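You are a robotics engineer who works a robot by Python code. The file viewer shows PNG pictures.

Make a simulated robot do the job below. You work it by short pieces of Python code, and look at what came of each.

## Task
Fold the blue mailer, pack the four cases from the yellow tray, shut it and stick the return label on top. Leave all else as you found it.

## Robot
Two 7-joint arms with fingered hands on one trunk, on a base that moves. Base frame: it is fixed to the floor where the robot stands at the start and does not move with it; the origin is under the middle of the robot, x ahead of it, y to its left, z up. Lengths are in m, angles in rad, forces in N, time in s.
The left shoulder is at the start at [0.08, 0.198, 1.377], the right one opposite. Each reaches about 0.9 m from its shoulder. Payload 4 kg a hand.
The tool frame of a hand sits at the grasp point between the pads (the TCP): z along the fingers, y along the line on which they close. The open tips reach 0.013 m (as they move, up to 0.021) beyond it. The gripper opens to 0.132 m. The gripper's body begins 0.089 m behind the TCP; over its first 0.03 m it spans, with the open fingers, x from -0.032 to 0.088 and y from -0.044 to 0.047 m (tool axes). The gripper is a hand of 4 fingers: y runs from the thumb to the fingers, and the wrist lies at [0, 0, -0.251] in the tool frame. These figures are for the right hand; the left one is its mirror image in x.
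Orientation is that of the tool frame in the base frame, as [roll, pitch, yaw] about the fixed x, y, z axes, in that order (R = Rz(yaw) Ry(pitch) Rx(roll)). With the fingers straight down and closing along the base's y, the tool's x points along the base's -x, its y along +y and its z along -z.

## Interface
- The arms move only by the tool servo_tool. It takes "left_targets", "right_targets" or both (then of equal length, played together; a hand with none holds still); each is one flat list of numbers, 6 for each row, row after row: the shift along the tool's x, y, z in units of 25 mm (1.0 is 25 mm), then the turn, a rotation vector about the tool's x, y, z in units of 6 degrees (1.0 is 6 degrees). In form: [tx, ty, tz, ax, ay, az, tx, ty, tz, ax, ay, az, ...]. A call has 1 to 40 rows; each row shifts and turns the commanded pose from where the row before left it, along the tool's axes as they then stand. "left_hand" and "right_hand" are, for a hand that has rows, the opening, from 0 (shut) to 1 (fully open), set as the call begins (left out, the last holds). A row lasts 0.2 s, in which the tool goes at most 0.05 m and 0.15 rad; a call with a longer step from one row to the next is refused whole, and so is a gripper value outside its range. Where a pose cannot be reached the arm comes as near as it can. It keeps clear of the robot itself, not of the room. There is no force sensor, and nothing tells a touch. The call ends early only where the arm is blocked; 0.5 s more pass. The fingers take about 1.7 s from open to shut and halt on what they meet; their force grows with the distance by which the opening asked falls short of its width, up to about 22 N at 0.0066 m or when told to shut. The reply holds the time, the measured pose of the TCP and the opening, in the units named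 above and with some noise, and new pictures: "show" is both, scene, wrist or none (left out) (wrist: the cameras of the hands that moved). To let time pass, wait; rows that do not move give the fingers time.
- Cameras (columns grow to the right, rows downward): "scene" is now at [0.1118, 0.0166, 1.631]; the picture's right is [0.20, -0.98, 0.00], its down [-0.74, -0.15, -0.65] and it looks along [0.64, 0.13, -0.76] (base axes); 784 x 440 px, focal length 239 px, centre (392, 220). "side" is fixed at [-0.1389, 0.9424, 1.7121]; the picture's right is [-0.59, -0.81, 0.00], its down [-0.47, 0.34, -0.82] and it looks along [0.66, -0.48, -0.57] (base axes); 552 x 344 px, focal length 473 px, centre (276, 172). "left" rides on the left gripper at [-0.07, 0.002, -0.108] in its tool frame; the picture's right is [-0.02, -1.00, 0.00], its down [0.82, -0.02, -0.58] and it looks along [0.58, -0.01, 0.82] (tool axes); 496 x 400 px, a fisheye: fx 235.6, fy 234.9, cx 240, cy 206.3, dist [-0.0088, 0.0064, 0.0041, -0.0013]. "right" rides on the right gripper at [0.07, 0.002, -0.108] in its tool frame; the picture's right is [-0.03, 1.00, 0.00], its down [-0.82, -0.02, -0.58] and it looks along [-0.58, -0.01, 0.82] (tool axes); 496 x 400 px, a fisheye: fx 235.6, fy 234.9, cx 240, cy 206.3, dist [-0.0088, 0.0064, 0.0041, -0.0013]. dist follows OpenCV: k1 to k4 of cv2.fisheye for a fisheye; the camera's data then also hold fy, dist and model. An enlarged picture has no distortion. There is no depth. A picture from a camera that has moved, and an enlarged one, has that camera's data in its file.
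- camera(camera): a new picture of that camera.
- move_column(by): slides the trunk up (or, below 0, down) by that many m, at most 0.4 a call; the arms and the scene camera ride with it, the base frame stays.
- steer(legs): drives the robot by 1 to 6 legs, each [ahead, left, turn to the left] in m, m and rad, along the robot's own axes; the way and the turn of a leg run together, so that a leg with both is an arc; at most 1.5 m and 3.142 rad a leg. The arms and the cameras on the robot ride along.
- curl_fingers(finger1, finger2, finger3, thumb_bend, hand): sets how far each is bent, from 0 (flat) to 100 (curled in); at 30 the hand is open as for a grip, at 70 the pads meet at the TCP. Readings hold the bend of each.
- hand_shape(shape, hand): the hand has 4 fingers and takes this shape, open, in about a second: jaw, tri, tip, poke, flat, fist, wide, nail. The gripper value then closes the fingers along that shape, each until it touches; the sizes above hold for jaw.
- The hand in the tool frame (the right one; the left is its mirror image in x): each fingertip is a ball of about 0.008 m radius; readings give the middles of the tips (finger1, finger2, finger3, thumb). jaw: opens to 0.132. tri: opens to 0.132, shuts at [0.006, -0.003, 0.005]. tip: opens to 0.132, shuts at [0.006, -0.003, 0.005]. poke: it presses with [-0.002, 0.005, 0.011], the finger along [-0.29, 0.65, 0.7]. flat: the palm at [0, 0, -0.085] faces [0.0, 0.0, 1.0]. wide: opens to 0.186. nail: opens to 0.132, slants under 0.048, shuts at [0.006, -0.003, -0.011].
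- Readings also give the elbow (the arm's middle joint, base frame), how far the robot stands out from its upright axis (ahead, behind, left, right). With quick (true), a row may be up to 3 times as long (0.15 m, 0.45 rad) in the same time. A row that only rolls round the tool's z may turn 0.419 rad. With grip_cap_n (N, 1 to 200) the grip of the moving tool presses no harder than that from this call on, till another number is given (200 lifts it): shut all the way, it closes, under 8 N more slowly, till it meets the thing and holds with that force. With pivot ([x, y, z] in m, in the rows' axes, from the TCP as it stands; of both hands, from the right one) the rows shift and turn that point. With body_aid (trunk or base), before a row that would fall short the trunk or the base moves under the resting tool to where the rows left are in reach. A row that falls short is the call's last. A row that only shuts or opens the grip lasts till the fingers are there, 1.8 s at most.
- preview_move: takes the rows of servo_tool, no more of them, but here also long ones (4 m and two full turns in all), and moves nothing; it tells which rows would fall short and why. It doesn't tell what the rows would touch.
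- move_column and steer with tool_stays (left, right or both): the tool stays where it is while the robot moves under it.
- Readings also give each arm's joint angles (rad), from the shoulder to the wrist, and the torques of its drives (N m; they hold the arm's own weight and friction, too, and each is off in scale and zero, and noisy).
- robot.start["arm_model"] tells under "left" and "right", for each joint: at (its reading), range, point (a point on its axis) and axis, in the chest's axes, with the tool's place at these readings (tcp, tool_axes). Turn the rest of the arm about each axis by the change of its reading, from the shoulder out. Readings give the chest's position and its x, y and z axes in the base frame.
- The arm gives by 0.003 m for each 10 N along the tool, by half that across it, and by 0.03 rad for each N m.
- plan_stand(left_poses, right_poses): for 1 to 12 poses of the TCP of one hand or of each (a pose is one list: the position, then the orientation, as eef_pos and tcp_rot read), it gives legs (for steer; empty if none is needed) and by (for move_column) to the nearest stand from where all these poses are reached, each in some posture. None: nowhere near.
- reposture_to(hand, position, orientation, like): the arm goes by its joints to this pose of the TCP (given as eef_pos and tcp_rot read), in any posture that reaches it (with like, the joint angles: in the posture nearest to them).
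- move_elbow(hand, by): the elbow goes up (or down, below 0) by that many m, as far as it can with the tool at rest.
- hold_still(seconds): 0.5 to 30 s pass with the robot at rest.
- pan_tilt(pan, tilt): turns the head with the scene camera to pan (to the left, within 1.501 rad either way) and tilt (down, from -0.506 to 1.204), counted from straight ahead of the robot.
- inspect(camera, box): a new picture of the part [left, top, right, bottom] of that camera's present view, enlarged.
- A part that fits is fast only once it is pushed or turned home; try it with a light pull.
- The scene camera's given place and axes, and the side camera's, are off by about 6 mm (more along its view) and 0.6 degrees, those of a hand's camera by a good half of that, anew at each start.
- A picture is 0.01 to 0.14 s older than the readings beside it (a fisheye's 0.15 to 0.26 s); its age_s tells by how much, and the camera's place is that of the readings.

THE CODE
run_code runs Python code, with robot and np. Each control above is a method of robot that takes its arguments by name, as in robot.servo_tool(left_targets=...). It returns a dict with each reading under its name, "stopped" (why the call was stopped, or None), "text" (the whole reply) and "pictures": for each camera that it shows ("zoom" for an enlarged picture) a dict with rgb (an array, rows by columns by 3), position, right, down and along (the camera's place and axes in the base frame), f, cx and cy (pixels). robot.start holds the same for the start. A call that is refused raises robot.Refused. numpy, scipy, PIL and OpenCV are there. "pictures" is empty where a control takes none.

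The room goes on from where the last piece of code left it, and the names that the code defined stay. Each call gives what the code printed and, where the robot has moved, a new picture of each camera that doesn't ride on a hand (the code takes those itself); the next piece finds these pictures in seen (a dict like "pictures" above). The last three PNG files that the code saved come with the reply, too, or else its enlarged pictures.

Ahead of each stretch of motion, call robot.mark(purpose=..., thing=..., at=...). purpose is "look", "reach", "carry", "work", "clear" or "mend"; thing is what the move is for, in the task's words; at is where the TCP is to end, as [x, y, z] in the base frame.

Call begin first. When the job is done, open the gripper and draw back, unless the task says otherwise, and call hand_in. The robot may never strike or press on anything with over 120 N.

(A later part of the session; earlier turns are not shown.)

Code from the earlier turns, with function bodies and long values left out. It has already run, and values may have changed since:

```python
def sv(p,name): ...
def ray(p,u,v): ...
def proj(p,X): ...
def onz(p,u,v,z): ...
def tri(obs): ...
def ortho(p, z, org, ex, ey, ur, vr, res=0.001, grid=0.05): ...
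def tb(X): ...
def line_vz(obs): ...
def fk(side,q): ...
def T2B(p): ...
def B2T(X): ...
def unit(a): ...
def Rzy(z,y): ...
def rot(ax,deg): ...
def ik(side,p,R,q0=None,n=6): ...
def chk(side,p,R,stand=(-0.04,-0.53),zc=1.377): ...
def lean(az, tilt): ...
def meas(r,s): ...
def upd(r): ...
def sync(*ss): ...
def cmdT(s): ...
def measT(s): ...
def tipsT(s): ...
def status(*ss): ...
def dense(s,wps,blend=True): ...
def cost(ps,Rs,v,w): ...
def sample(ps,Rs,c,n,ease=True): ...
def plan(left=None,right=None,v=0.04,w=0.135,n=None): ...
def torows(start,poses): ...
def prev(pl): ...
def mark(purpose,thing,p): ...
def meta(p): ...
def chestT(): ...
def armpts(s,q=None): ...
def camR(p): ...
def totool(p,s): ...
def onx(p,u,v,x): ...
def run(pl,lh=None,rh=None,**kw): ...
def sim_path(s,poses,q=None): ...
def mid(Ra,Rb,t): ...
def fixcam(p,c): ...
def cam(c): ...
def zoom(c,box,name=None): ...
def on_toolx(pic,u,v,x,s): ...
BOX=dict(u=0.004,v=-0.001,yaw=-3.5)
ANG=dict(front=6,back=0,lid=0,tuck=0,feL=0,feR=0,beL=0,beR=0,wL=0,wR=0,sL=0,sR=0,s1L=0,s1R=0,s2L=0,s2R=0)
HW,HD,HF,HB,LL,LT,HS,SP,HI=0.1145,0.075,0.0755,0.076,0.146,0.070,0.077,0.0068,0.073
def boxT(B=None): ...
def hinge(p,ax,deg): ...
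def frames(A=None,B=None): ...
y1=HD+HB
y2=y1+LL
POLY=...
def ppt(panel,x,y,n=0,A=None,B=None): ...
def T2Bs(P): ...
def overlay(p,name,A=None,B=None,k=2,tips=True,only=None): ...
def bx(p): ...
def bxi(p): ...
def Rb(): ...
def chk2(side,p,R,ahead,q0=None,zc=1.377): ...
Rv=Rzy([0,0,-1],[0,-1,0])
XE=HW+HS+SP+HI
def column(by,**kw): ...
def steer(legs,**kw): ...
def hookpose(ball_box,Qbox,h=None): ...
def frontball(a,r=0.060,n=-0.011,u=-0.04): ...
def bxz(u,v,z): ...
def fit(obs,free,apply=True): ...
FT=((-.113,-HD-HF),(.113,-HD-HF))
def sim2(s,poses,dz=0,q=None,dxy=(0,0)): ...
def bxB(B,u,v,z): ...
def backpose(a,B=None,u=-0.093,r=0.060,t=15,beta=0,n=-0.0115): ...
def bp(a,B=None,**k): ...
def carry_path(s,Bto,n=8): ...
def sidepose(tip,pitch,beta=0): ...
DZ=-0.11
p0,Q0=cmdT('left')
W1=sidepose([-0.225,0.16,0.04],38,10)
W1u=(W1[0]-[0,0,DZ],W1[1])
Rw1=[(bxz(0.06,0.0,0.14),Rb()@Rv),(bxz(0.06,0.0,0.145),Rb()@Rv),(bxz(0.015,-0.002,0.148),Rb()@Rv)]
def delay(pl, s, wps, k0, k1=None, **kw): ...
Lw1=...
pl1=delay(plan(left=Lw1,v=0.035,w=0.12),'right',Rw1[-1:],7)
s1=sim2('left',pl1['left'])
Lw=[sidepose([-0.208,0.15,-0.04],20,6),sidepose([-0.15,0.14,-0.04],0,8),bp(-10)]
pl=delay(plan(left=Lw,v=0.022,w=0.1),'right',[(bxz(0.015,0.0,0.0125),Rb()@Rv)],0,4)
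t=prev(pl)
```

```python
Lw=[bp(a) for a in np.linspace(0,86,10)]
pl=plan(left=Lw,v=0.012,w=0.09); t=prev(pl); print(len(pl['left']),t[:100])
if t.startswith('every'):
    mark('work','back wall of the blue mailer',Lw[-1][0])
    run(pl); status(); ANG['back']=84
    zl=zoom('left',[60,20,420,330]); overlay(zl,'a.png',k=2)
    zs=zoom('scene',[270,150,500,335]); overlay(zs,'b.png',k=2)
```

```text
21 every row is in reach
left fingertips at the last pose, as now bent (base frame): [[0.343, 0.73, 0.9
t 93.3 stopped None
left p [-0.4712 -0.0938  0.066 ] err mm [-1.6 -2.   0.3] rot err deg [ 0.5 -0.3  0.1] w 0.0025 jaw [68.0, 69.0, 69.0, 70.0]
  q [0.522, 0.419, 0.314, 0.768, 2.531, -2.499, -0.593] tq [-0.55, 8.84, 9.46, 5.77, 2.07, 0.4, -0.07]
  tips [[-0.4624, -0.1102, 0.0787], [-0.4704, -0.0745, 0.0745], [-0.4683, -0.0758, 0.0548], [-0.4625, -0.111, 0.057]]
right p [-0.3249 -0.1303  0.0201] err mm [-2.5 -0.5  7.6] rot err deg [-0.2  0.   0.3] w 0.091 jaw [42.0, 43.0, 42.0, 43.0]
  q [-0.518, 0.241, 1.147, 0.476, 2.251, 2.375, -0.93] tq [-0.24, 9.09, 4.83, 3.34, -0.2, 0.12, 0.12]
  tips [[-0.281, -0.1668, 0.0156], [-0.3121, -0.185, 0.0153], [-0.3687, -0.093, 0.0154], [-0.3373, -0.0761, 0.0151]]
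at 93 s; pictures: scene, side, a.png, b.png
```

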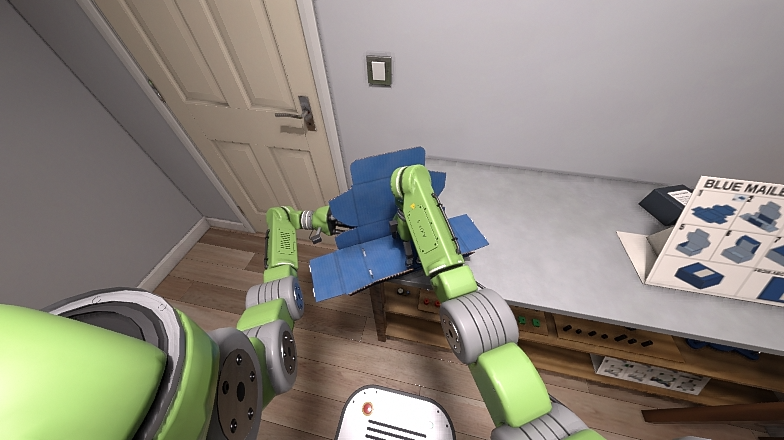

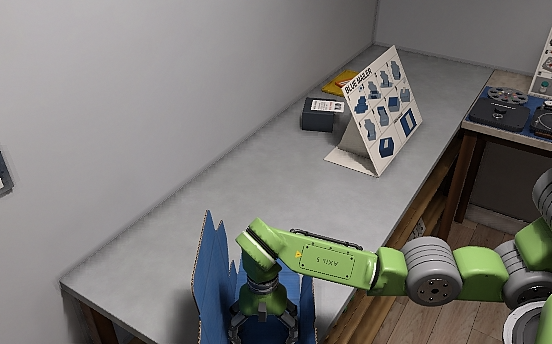

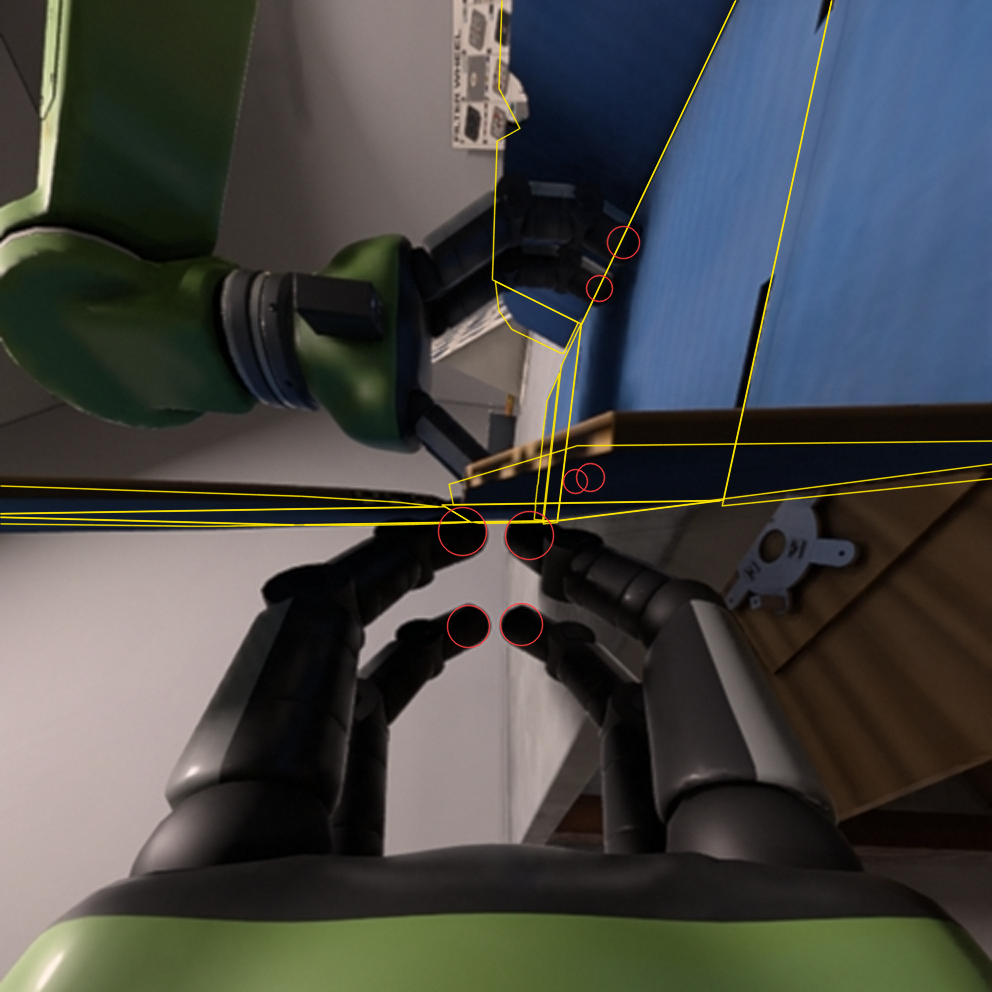

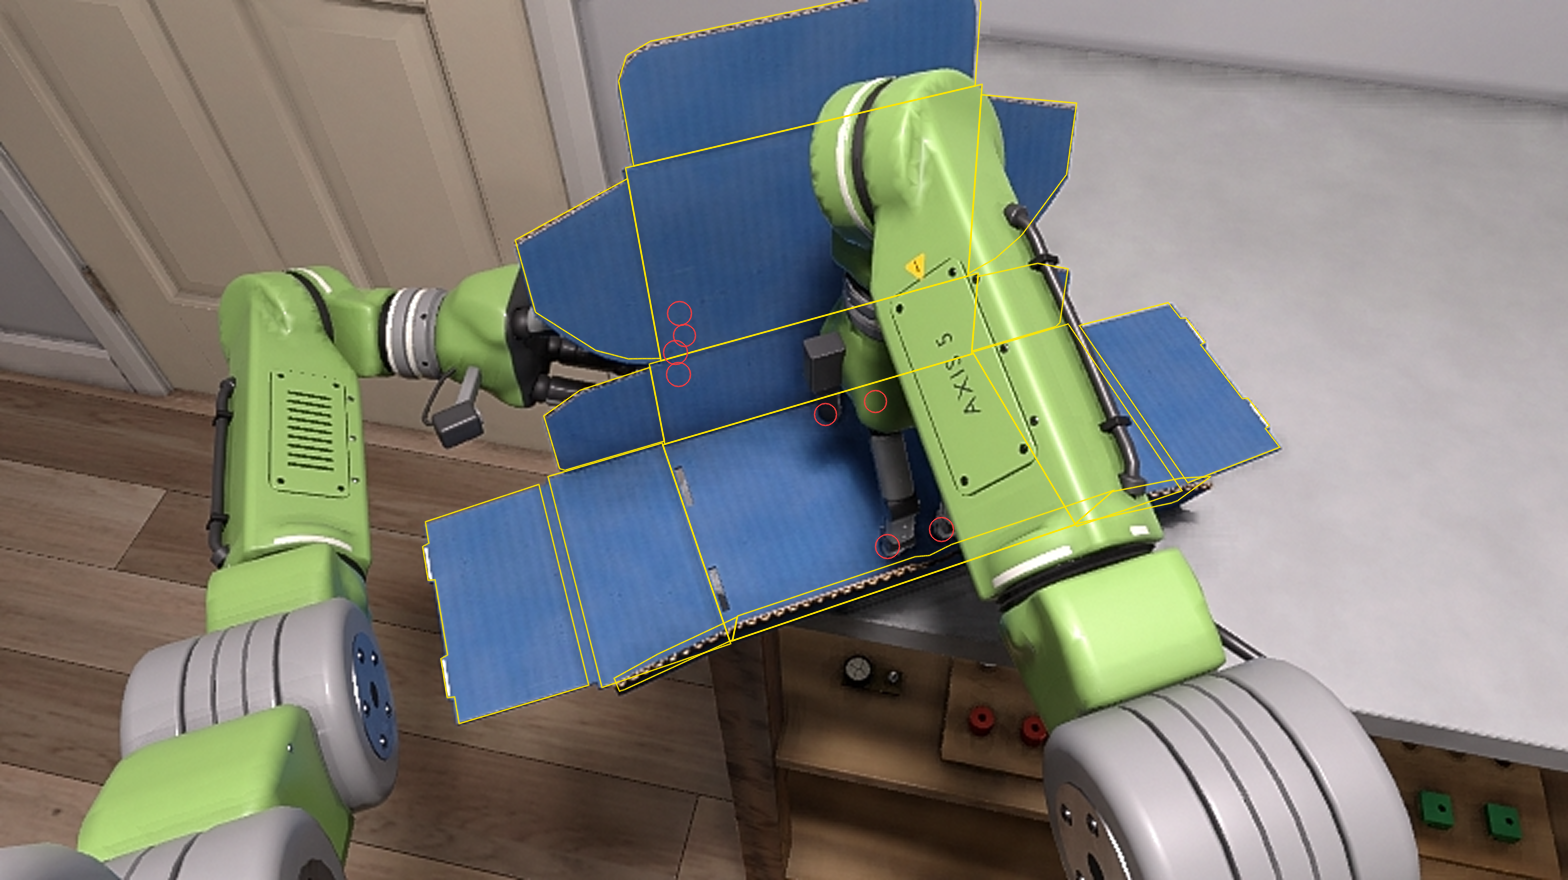

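```python
run(plan(left=[bp(a) for a in(70,55,42,32)],v=0.018,w=0.12)); status('left')
ANG['back']=40
zs=zoom('scene',[270,150,500,335]); overlay(zs,'b.png',k=2)
zl=zoom('left',[60,20,420,330]); overlay(zl,'a.png',k=1)
```

```text
t 96.6 stopped None
left p [-0.4894 -0.067   0.0136] err mm [-0.8 -1.8 -0.6] rot err deg [ 0.3 -0.   0. ] w 0.0028 jaw [69.0, 69.0, 69.0, 70.0]
  q [0.541, 0.463, 0.166, 0.48, 2.55, -2.157, -0.269] tq [-0.06, 8.81, 8.56, 5.12, 1.66, 0.06, -0.14]
  tips [[-0.4892, -0.0682, 0.0354], [-0.4922, -0.0478, 0.0052], [-0.4803, -0.0603, -0.0047], [-0.4781, -0.0818, 0.0239]]
at 97 s; pictures: scene, side, b.png, a.png
```

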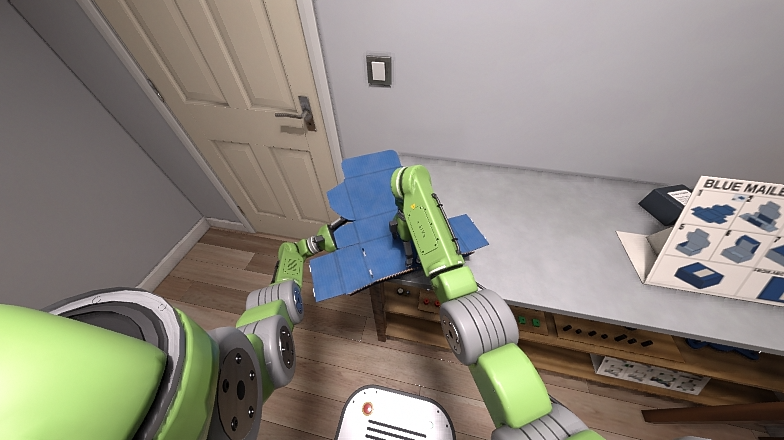

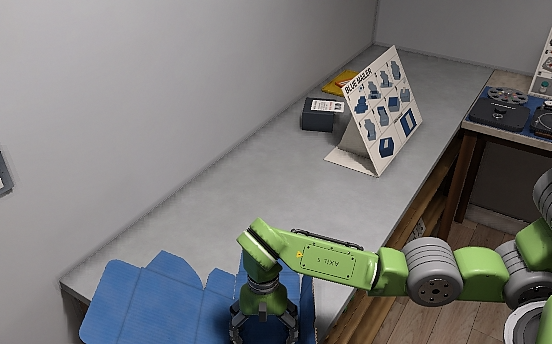

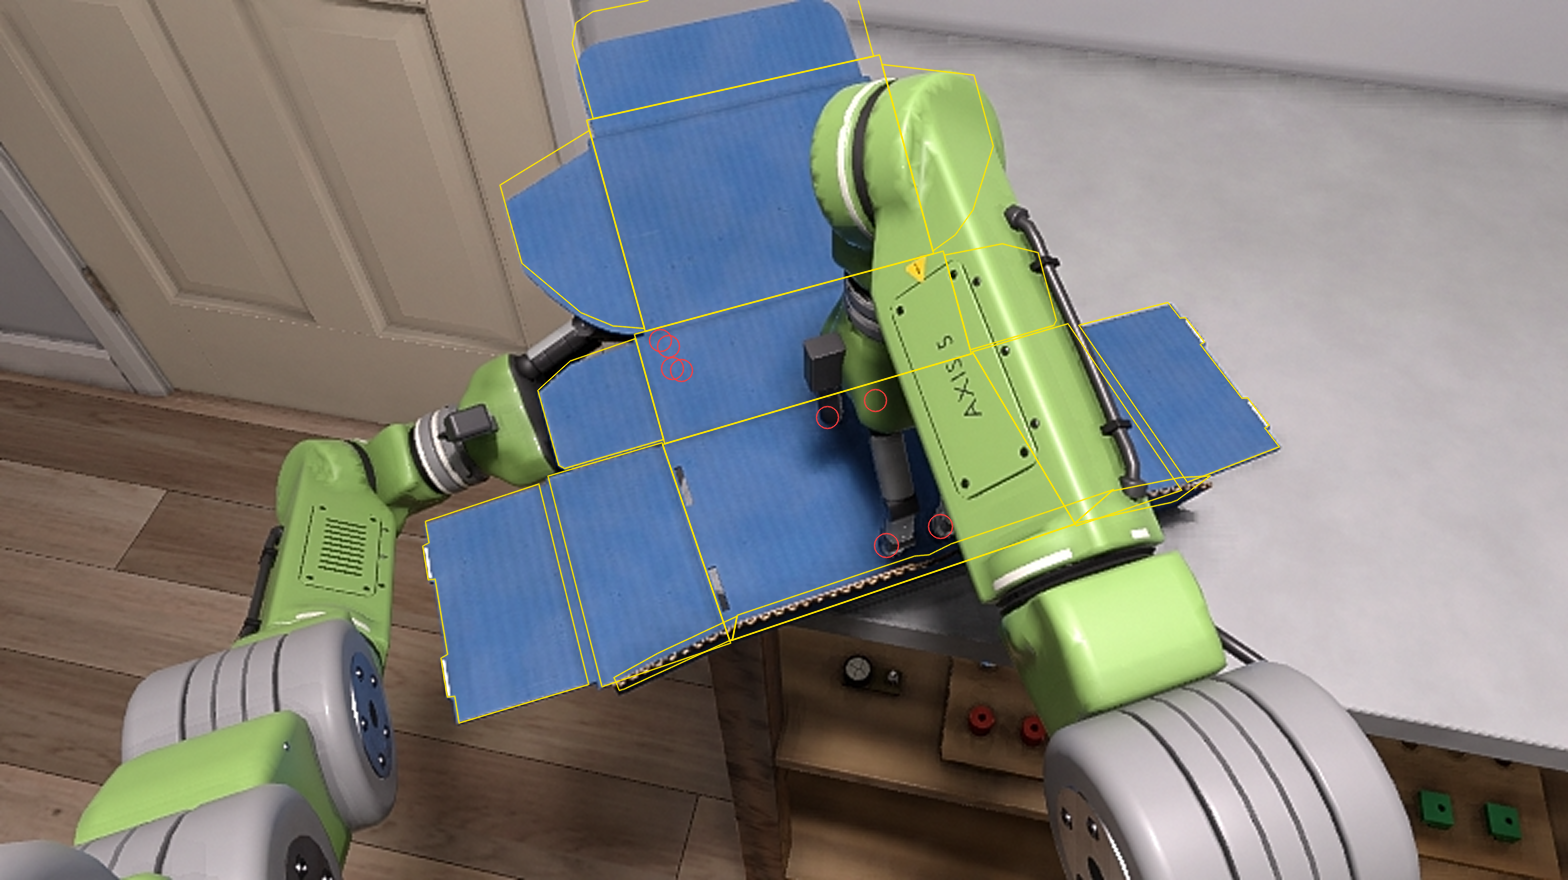

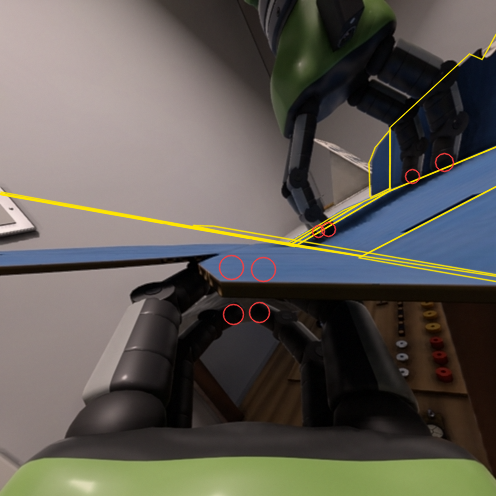

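```python
ANG['back']=31
pr,Qr=cmdT('right')
mark('reach','side panel of the blue mailer',bxz(0.238,0,0.008))
pl=plan(right=[(bxz(0.018,0.002,0.036),Qr),(bxz(0.236,0.002,0.04),Qr),(bxz(0.238,0.002,0.026),Qr)],v=0.03); print(prev(pl)[:40])
run(pl,rh=0.8); run(plan(right=[(bxz(0.238,0.002,0.008),Qr)],v=0.008)); status('right')
zs=zoom('scene',[270,150,530,335]); overlay(zs,'b.png',k=2)
```

```text
every row is in reach
right fingertips a
t 100.3 stopped None
right p [-0.1359 -0.0126  0.021 ] err mm [-2.8 -0.7 13. ] rot err deg [ 0.4 -0.1 -0.1] w 0.1056 jaw [37.0, 37.0, 39.0, 38.0]
  q [-0.117, 0.569, 0.85, 0.347, 2.365, 2.197, -1.21] tq [-0.3, 9.45, 3.18, 2.26, -0.19, -0.44, -0.04]
  tips [[-0.0879, -0.0559, 0.0154], [-0.1189, -0.0748, 0.0156], [-0.1826, 0.029, 0.0163], [-0.1519, 0.049, 0.016]]
at 100 s; pictures: scene, side, b.png
```

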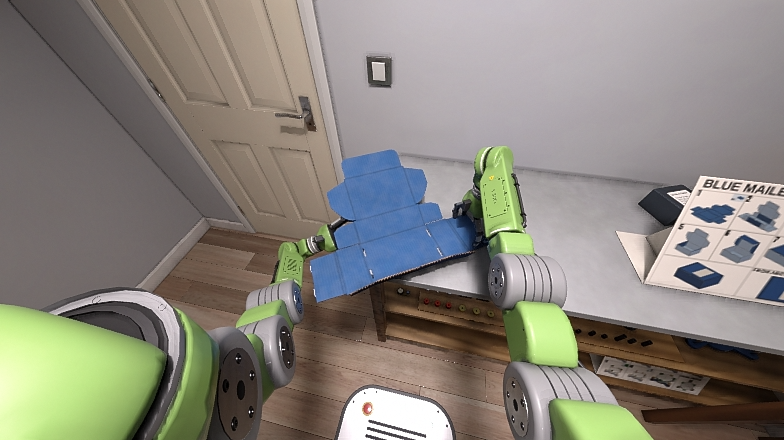

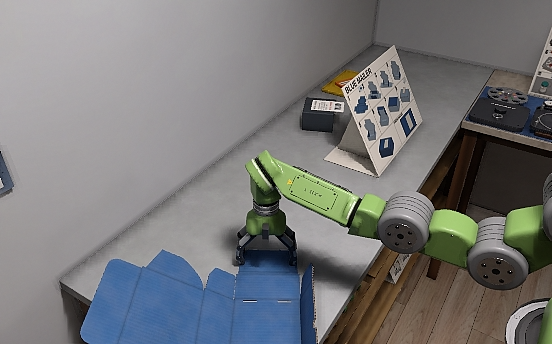

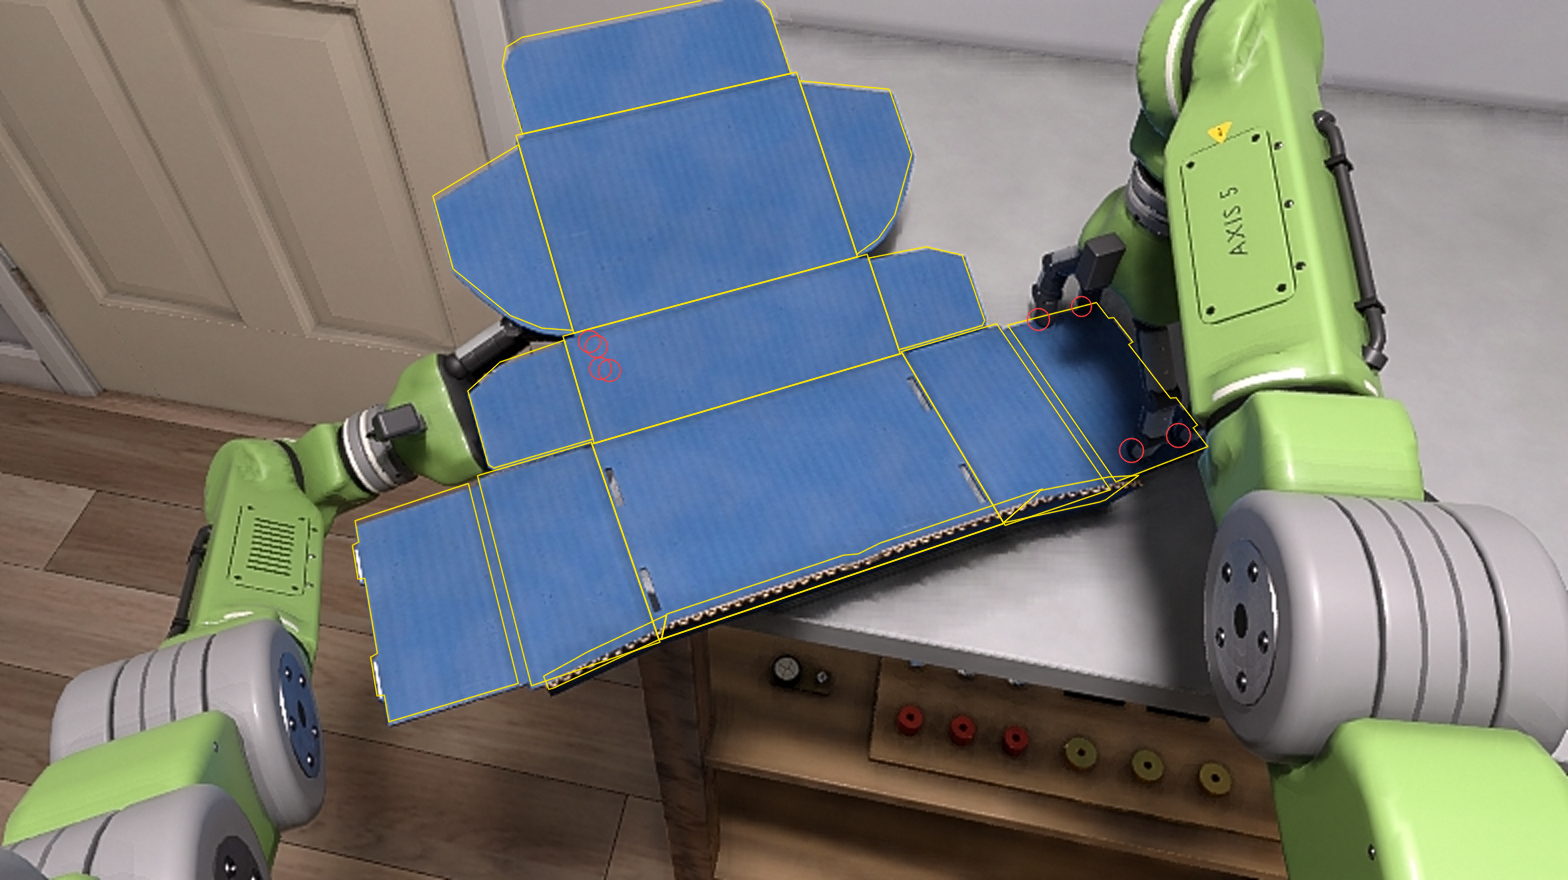

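```python
Lw=[bp(a) for a in np.linspace(40,122,9)]
pl=plan(left=Lw,v=0.014,w=0.11); t=prev(pl); print(len(pl['left']),t[:100])
if t.startswith('every'):
    mark('work','back wall of the blue mailer',bp(150)[0])
    run(pl); status(); ANG['back']=120
    zs=zoom('scene',[270,150,530,335]); overlay(zs,'b.png',k=2)
```

```text
16 every row is in reach
left fingertips at the last pose, as now bent (base frame): [[0.318, 0.694, 0.
t 104.0 stopped None
left p [-0.448  -0.1293  0.0754] err mm [-0.7 -3.7  1.1] rot err deg [ 0.2 -0.1 -0.4] w 0.0026 jaw [69.0, 69.0, 69.0, 70.0]
  q [0.492, 0.152, 0.496, 1.232, 2.334, -2.532, -0.826] tq [-0.18, 6.85, 9.32, 6.15, 1.82, 0.62, -0.17]
  tips [[-0.4395, -0.1492, 0.0751], [-0.4411, -0.116, 0.0903], [-0.4467, -0.108, 0.0729], [-0.446, -0.1402, 0.0572]]
right p [-0.1358 -0.0121  0.0209] err mm [-2.7 -0.2 12.9] rot err deg [-0.1 -0.7  0.3] w 0.1019 jaw [40.0, 39.0, 40.0, 39.0]
  q [-0.119, 0.586, 0.84, 0.332, 2.354, 2.201, -1.218] tq [0.29, 8.94, 3.67, 2.88, 0.08, -0.1, 0.28]
  tips [[-0.0903, -0.052, 0.0172], [-0.1201, -0.0723, 0.0165], [-0.1813, 0.0273, 0.0131], [-0.1495, 0.0477, 0.0141]]
at 104 s; pictures: scene, side, b.png
```

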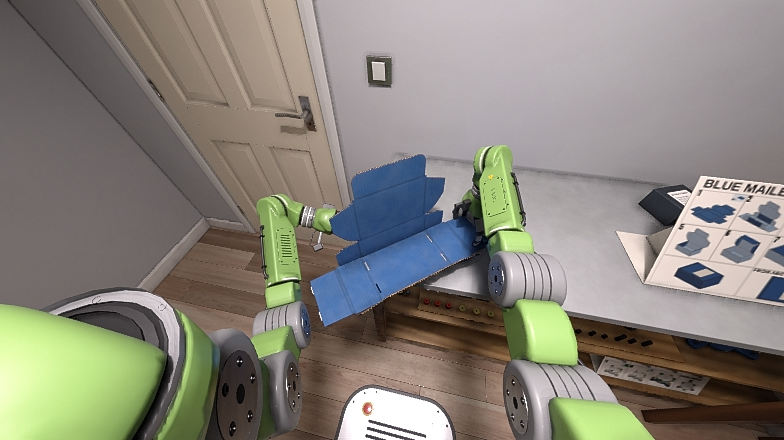

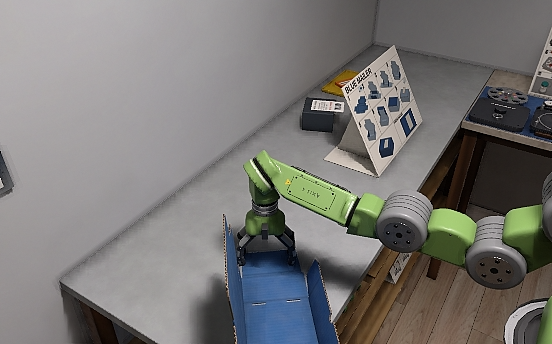

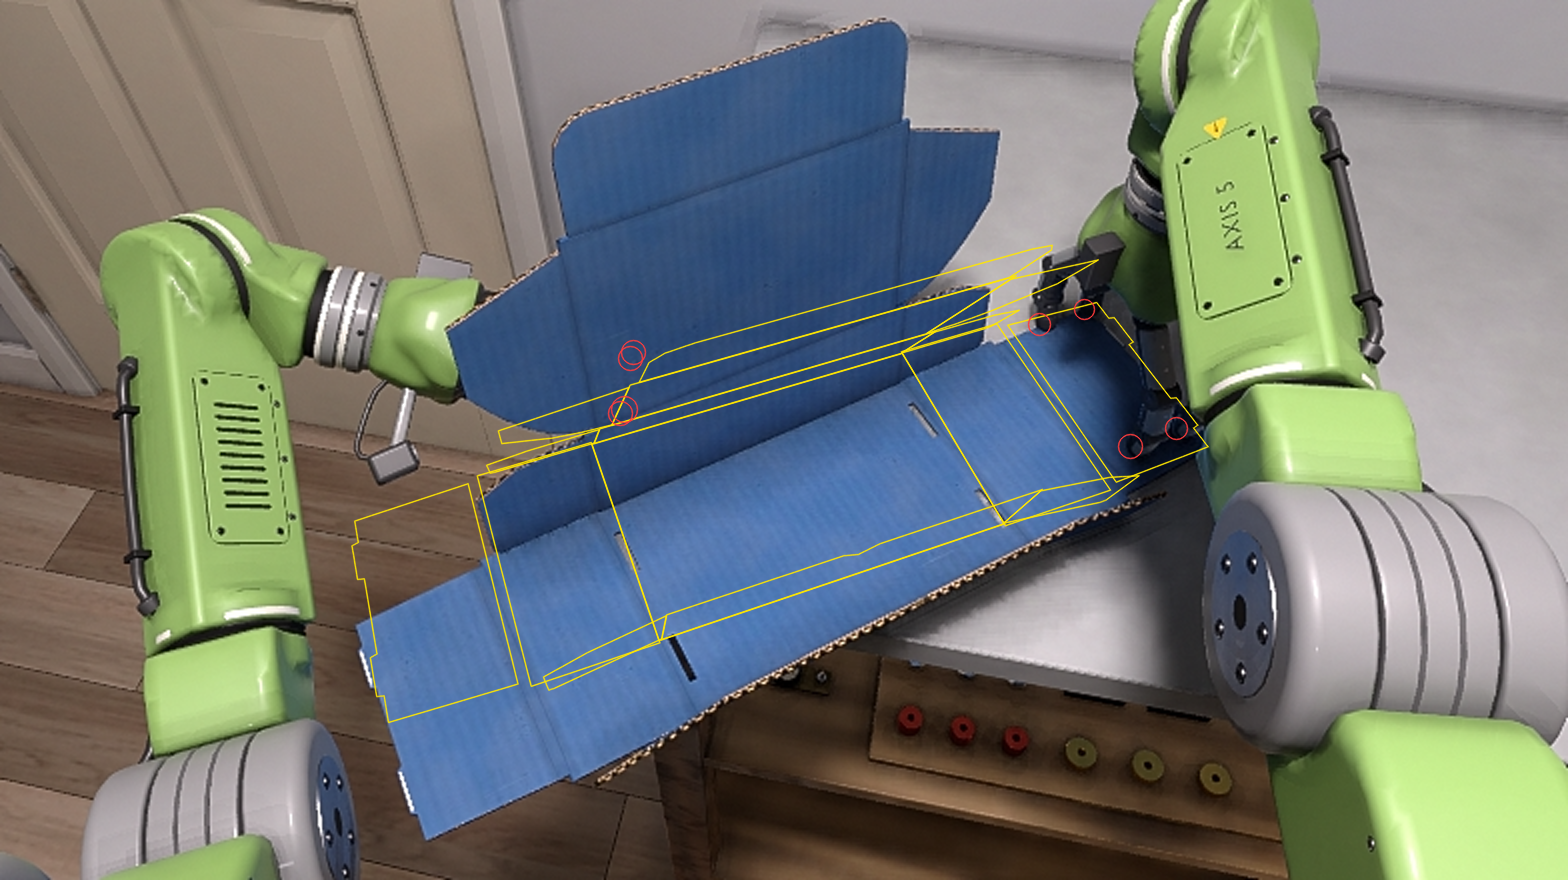

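```python
BOX.update(u=-0.312,v=-0.163,yaw=38.5); ANG['back']=85
fit([(zs,357/2,626/2,'s2L',-XE,.0695),(zs,426/2,838/2,'s2L',-XE,-.0695),(zs,448/2,331/2,'wL',-.171,y1+.117),(zs,999/2,131/2,'wR',.171,y1+.117),(zs,559/2,239/2,'lid',-.1055,y2),(zs,907/2,120/2,'lid',.1055,y2),(zs,500/2,553/2,'sL',-.181,.0765),(zs,905/2,379/2,'base',HW,HD),(zs,800/2,672/2,'front',*FT),(zs,1000/2,568/2,'front',*FT)],['u','v','yaw','back','front'])
overlay(zs,'b.png',k=2)
zl=zoom('left',[60,20,420,330]); overlay(zl,'a.png',k=2)
```

```text
{'u': -316.4, 'v': -170.4, 'yaw': 38.7, 'back': 85.2, 'front': 67.7} res mm [ 0.4 -1.3  1.3  1.8 -1.3 -1.6  1.  -2.1 -0.4  1.3  2.4 -0.7 -0.9 -0.3 -2.5  1.8 -0.7  0.7]
at 104 s; pictures: b.png, a.png
```

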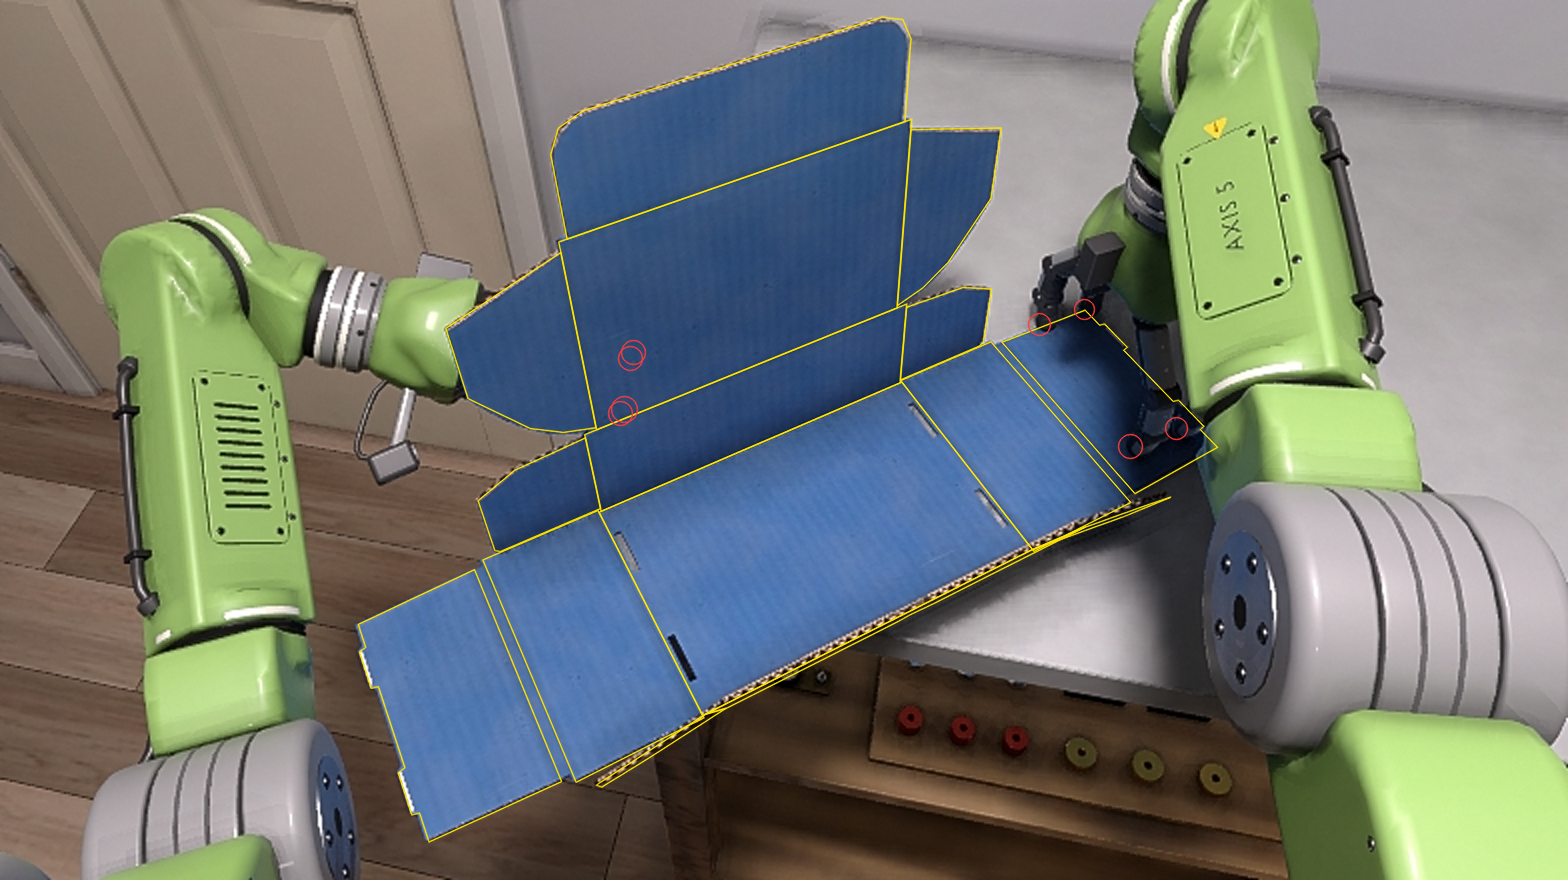

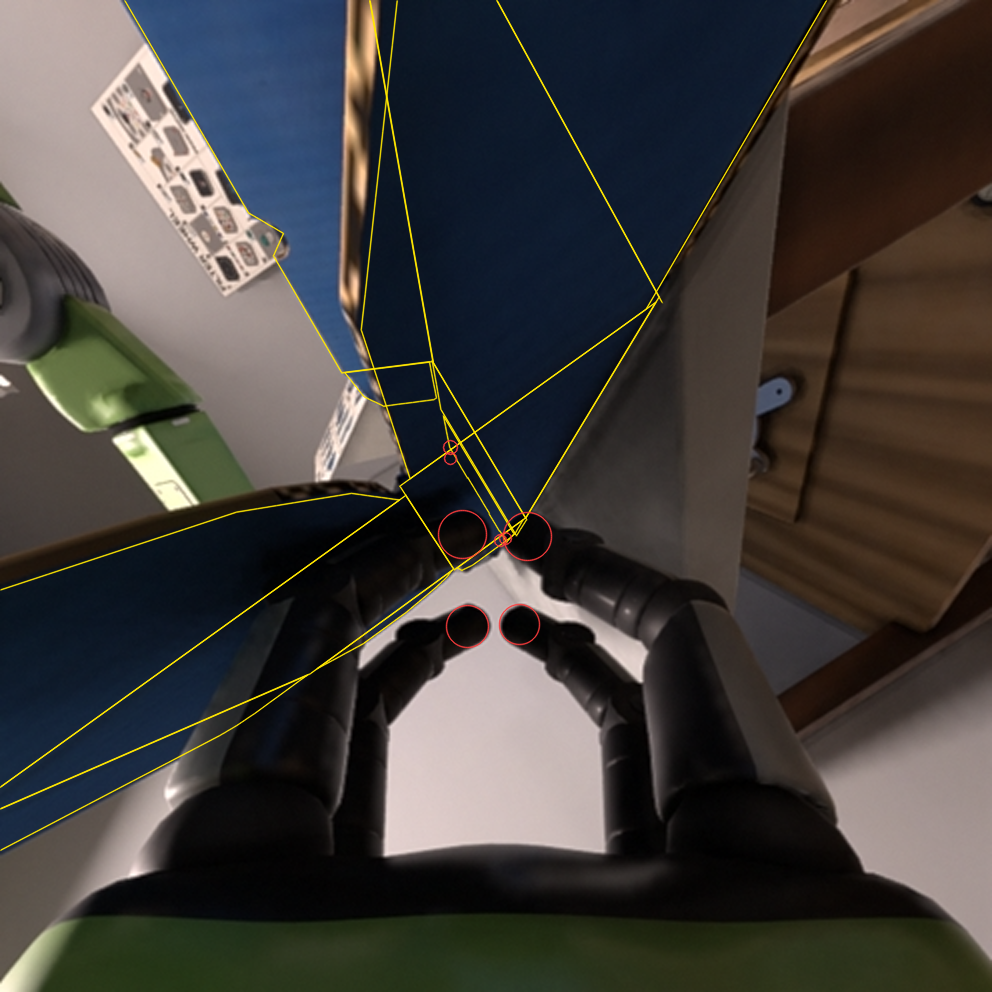

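```python
from scipy.optimize import brentq
from matplotlib.path import Path as _P
```

```text
Traceback (most recent call last):
  File "code74", line 3, in <module>
    from matplotlib.path import Path as _P
ModuleNotFoundError: No module named 'matplotlib'
at 104 s; pictures: none, as the robot has not moved
```

```python
FL=(0.048,0.033,0.023)
def finger_chain(ty,tz):
    b=np.array([0.038,-0.09]); d=np.array([ty,tz])-b; L=min(np.linalg.norm(d),0.1039)
    def end(k): 
        a=np.array([0,-k,-2*k]); return np.array([(np.array(FL)*np.sin(a)).sum(),(np.array(FL)*np.cos(a)).sum()])
    k=brentq(lambda k:np.linalg.norm(end(k))-L,0,1.5); e=end(k); a0=np.arctan2(*d)-np.arctan2(*e)
    pts=[b]
    for i in range(3): pts.append(pts[-1]+FL[i]*np.array([np.sin(a0-i*k),np.cos(a0-i*k)]))
    return pts
def hand_spheres(s,w,tz=0.005):
    g=1 if s=='right' else -1; S=[]; ch=finger_chain(w/2+0.008,tz)
    for sx in(1,-1):
        for sy in(1,-1):
            nm=('cam' if sx*g>0 else 'far')+('+' if sy>0 else '-')
            for i,(a,b) in enumerate(zip(ch[:-1],ch[1:])):
                for f in np.linspace(0,1,5)[:-1]:
                    q=a+(b-a)*f; S.append(([0.018*sx,sy*q[0],q[1]],[0.0105,0.0098,0.0088][i] if i<2 or f==0 else 0.008,nm+'f%d'%i))
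            S.append(([0.018*sx,sy*ch[-1][0],ch[-1][1]],0.008,nm+'tip'))
    for x in(-0.02,0,0.02):
        for y in(-0.032,-0.01,0.01,0.032):
            for z in(-0.104,-0.125): S.append(([x,y,z],0.015,'body'))
    for z in(-0.125,-0.14,-0.155): S.append(([-g*0.038,-0.012,z],0.013,'block'))
    for z in(-0.15,-0.17,-0.19,-0.21): S.append(([0,0,z],0.038,'neck'))
    S.append(([0,0,-0.251],0.06,'wrist'))
    for y in(-0.008,0.008):
        for x,z in((0.077,-0.115),(0.065,-0.105),(0.075,-0.102)): S.append(([g*x,y,z],0.012,'camera'))
    for x,z in((0.055,-0.125),(0.042,-0.135)): S.append(([g*x,0,z],0.008,'camera'))
    return np.array([a for a,_,_ in S]),np.array([r for _,r,_ in S]),[n for _,_,n in S]
def polydist(P,pg):
    pg=np.array(pg); d=np.full(len(P),9.); ins=np.zeros(len(P),bool)
    for a,b in zip(pg,np.roll(pg,-1,0)):
        e=b-a; t=np.clip(((P[:,:2]-a)@e)/(e@e),0,1); d=np.minimum(d,np.linalg.norm(P[:,:2]-a-t[:,None]*e,axis=1))
        c=((a[1]>P[:,1])!=(b[1]>P[:,1]))&(P[:,0]<e[0]*(P[:,1]-a[1])/(e[1] if abs(e[1])>1e-12 else 1e-12)+a[0]); ins^=c
    d[ins]=0; return np.hypot(d,np.maximum(np.abs(P[:,2]+0.0014)-0.0014,0))
TAB=dict(u0=-0.449,v0=-0.233,z=0.005)
def clear(s,pose,w,A=None,B=None,thr=0.008,tz=0.005,skip=()):
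    C,r,nm=hand_spheres(s,w,tz); X=pose[0]+C@pose[1].T; out={}
    d=np.linalg.norm(np.maximum(np.stack([TAB['u0']-X[:,0],TAB['v0']-X[:,1],np.maximum(X[:,2]-TAB['z'],-0.04-X[:,2])],1),0),axis=1)-r
    i=d.argmin()
    if d[i]<thr: out['table']=(nm[i],round(d[i]*1000))
    F=frames(A,B)
    for pn,pg in POLY.items():
        if pn in skip: continue
        Mi=np.linalg.inv(F[pn]); d=polydist(X@Mi[:3,:3].T+Mi[:3,3],pg)-r; i=d.argmin()
        if d[i]<thr: out[pn]=(nm[i],round(d[i]*1000))
    return out
BOX['u']-=0.001; BOX['v']-=0.001
def bp2(a):
    return backpose(a,u=np.interp(a,[55,88],[-0.09,-0.03]),r=np.interp(a,[40,80],[0.066,0.084]),t=np.interp(a,[40,60,80,150],[17,25,40,42]),beta=np.interp(a,[40,70,150],[0,-18,-12]))
aa=[38,45,55,62,70,78,88,100,115,130,146]
for a in aa: print(a,clear('left',bp2(a),0.004,dict(back=a),thr=0.012))
print(sim2('left',[bp2(a) for a in aa]).round(2))
Qh=Rb()@Rv
for a in(90,120,146): print(clear('right',(bxz(0.236,0,0.021),Qh),0.095,dict(back=a),thr=0.03))
```

```text
38 {'back': ('cam+tip', 1), 'lid': ('cam+tip', 1), 'beL': ('cam-f1', 6), 'wL': ('cam+f2', 5)}
45 {'back': ('cam-tip', 1), 'lid': ('cam+tip', 1), 'beL': ('cam-f2', 7), 'wL': ('cam+f2', 5)}
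55 {'back': ('cam-tip', 1), 'lid': ('cam+tip', 1), 'beL': ('cam-f2', 7), 'wL': ('cam+f2', 7)}
62 {'back': ('cam-tip', 1), 'lid': ('cam+tip', 1), 'beL': ('cam-f1', 11)}
70 {'back': ('cam-tip', 1), 'lid': ('cam+tip', 1), 'wL': ('camera', 10)}
78 {'back': ('cam-tip', 1), 'lid': ('cam+tip', 1)}
88 {'back': ('cam-tip', 1), 'lid': ('cam+tip', 1)}
100 {'back': ('cam-tip', 1), 'lid': ('cam+tip', 1)}
115 {'back': ('cam-tip', 1), 'lid': ('cam+tip', 1)}
130 {'back': ('cam-tip', 1), 'lid': ('cam+tip', 1)}
146 {'back': ('cam-tip', 1), 'lid': ('cam+tip', 1)}
[[ 0.    0.58  0.15  0.3   0.87  2.5  -2.11 -0.19]
 [ 0.    0.58  0.21  0.3   0.86  2.52 -2.22 -0.19]
 [ 0.    0.56  0.29  0.31  0.84  2.55 -2.4  -0.15]
 [ 0.    0.52  0.34  0.32  0.83  2.55 -2.49 -0.13]
 [ 0.    0.46  0.42  0.34  0.79  2.58 -2.63 -0.07]
 [ 0.    0.41  0.47  0.34  0.76  2.62 -2.71 -0.1 ]
 [ 0.    0.36  0.42  0.38  0.89  2.51 -2.64 -0.2 ]
 [ 0.    0.34  0.29  0.47  1.09  2.42 -2.62 -0.27]
 [ 0.    0.3   0.15  0.55  1.32  2.27 -2.58 -0.39]
 [ 0.    0.25  0.02  0.58  1.55  2.07 -2.51 -0.57]
 [ 0.    0.18 -0.12  0.58  1.78  1.8  -2.38 -0.83]]
{'table': ('cam+tip', 3), 'beR': ('far-f1', 27), 'sR': ('far+tip', 20), 's2R': ('cam+tip', 0)}
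{'table': ('cam+tip', 3), 'beR': ('far-f1', 26), 'wR': ('block', 16), 'sR': ('far+tip', 20), 's2R': ('cam+tip', 0)}
{'table': ('cam+tip', 3), 'beR': ('far-f2', 27), 'sR': ('far+tip', 20), 's2R': ('cam+tip', 0)}
at 104 s; pictures: none, as the robot has not moved
```

```python
mark('mend','side panel of the blue mailer',bxz(0.236,0,0.0))
run(plan(left=[backpose(70,u=-0.095,r=0.064,t=22,beta=-6),backpose(52,u=-0.093,r=0.065,t=19,beta=-3),bp2(36)],v=0.018,w=0.13))
ANG['back']=36
pr,Qr=cmdT('right')
run(plan(right=[([pr[0],pr[1],0.031],Qr),(bxz(0.237,0.001,0.032),Qh)],v=0.012,n=5),rh=0.72)
zs=zoom('scene',[270,150,530,335]); overlay(zs,'a.png',k=2)
run(plan(right=[(bxz(0.237,0.001,-0.002),Qh)],v=0.008)); status()
zr=zoom('right',[60,20,420,330]); overlay(zr,'b.png',k=2)
```

```text
t 110.2 stopped None
left p [-0.4803 -0.1176  0.0233] err mm [-1.7 -4.2  0.9] rot err deg [ 0.3 -0.2  0. ] w 0.0027 jaw [68.0, 69.0, 69.0, 70.0]
  q [0.585, 0.122, 0.349, 0.827, 2.513, -2.122, -0.169] tq [0.14, 5.78, 8.6, 6.26, 1.58, 0.34, -0.09]
  tips [[-0.4797, -0.1203, 0.0448], [-0.4842, -0.0982, 0.0159], [-0.4726, -0.11, 0.0048], [-0.468, -0.1325, 0.0323]]
right p [-0.1356 -0.0225  0.0192] err mm [-2.4 -0.2 21.2] rot err deg [-0.6 -0.8 -0.2] w 0.0942 jaw [40.0, 40.0, 42.0, 41.0]
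  q [-0.122, 0.545, 0.89, 0.323, 2.344, 2.213, -1.34] tq [0.87, 1.48, -3.4, -1.86, -0.02, -0.58, -0.04]
  tips [[-0.0861, -0.0557, 0.0158], [-0.1133, -0.0793, 0.0163], [-0.1842, 0.0091, 0.0135], [-0.1554, 0.0328, 0.0134]]
at 110 s; pictures: scene, side, a.png, b.png
```

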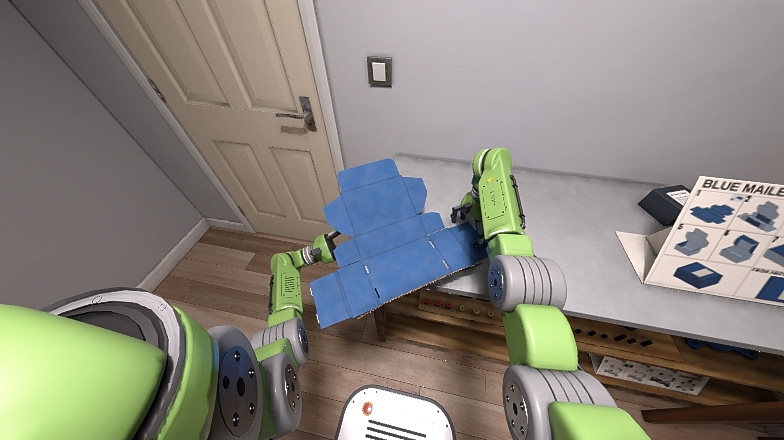

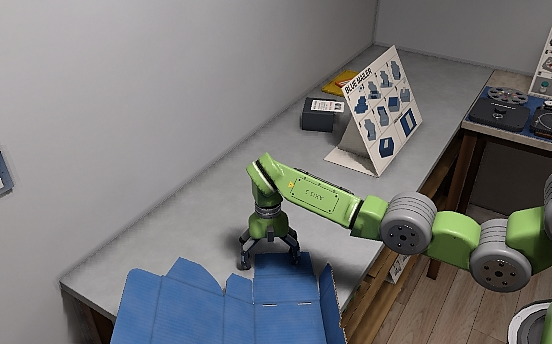

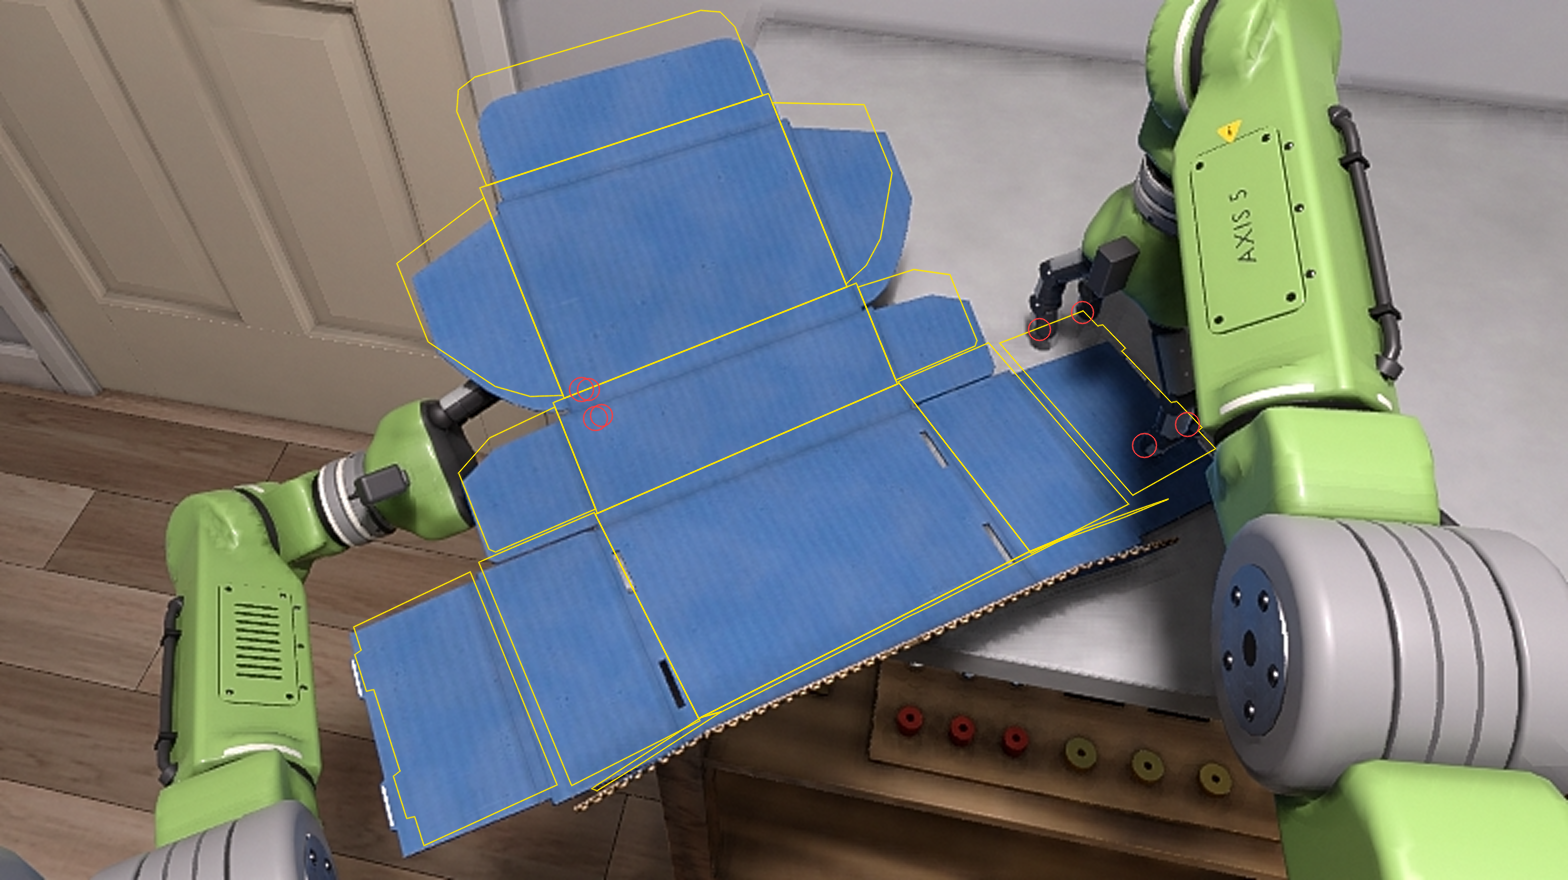

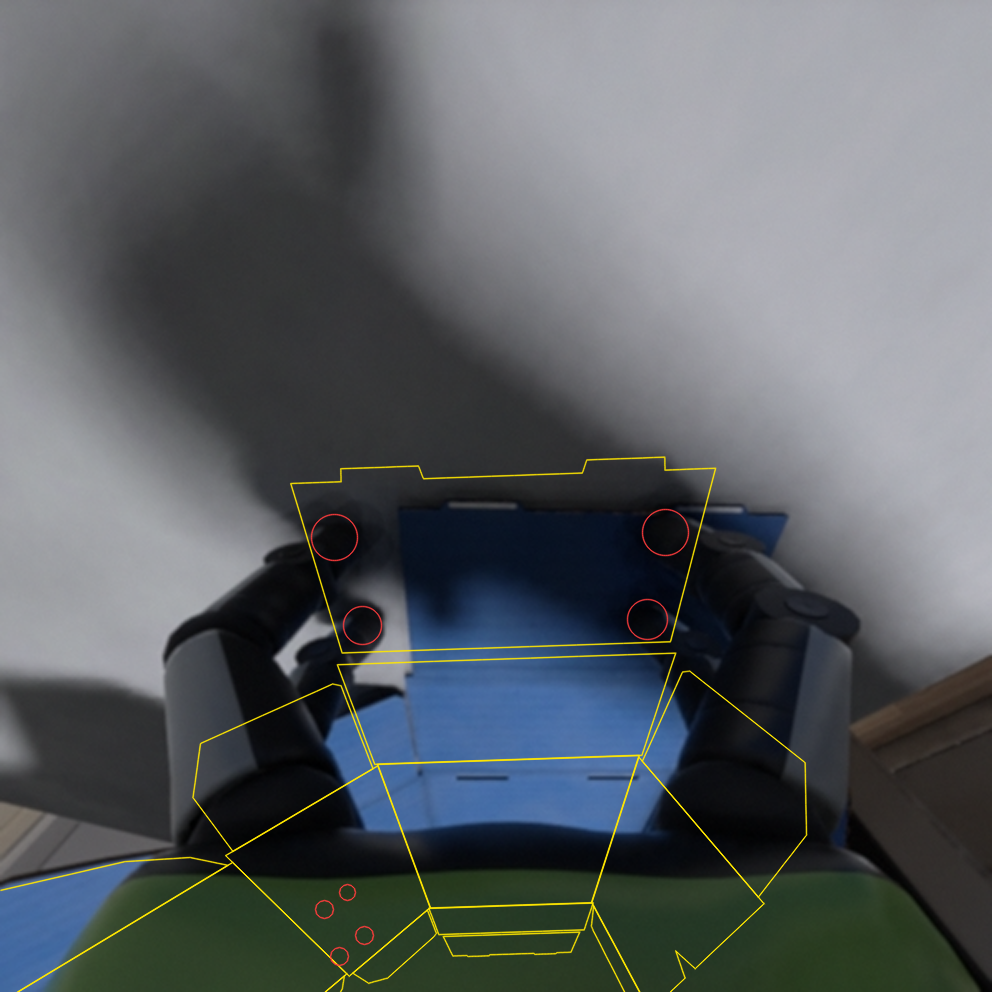

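```python
fit([(zs,349/2,633/2,'s2L',-XE,.0695),(zs,404/2,856/2,'s2L',-XE,-.0695),(zs,411/2,278/2,'wL',-.171,y1+.117),(zs,886/2,133/2,'wR',.171,y1+.117),(zs,498/2,203/2,'lid',-.1055,y2),(zs,788/2,120/2,'lid',.1055,y2),(zs,918/2,404/2,'base',HW,HD),(zs,1108/2,342/2,'s2R',XE,.0695),(zr,400/2,508/2,'s2R',XE,.0695),(zr,788/2,515/2,'s2R',XE,-.0695),(zs,800/2,698/2,'front',*FT),(zs,1000/2,609/2,'front',*FT)],['u','v','yaw','back','front'])
overlay(zr,'b.png',k=1); overlay(zs,'a.png',k=1)
print([bxi(t).round(3) for t in tipsT('right')],[bxi(t).round(3) for t in tipsT('left')])
```

```text
{'u': -312.9, 'v': -190.3, 'yaw': 35.3, 'back': 30.9, 'front': 68.9} res mm [-0.8 -1.2 -1.3  1.2 -0.2 -3.  -2.3 -0.5 -1.5 -0.  -1.4 -0.4 -3.3  4.  -0.3  1.3 -1.1 -4.8  4.4 -3.9 -0.2  0.2]
[array([ 0.263, -0.021,  0.008]), array([ 0.227, -0.025,  0.008]), array([0.22 , 0.088, 0.005]), array([0.257, 0.091, 0.005])] [array([-0.096,  0.153,  0.037]), array([-0.087,  0.174,  0.008]), array([-0.084,  0.158, -0.003]), array([-0.093,  0.137,  0.024])]
at 110 s; pictures: b.png, a.png
```

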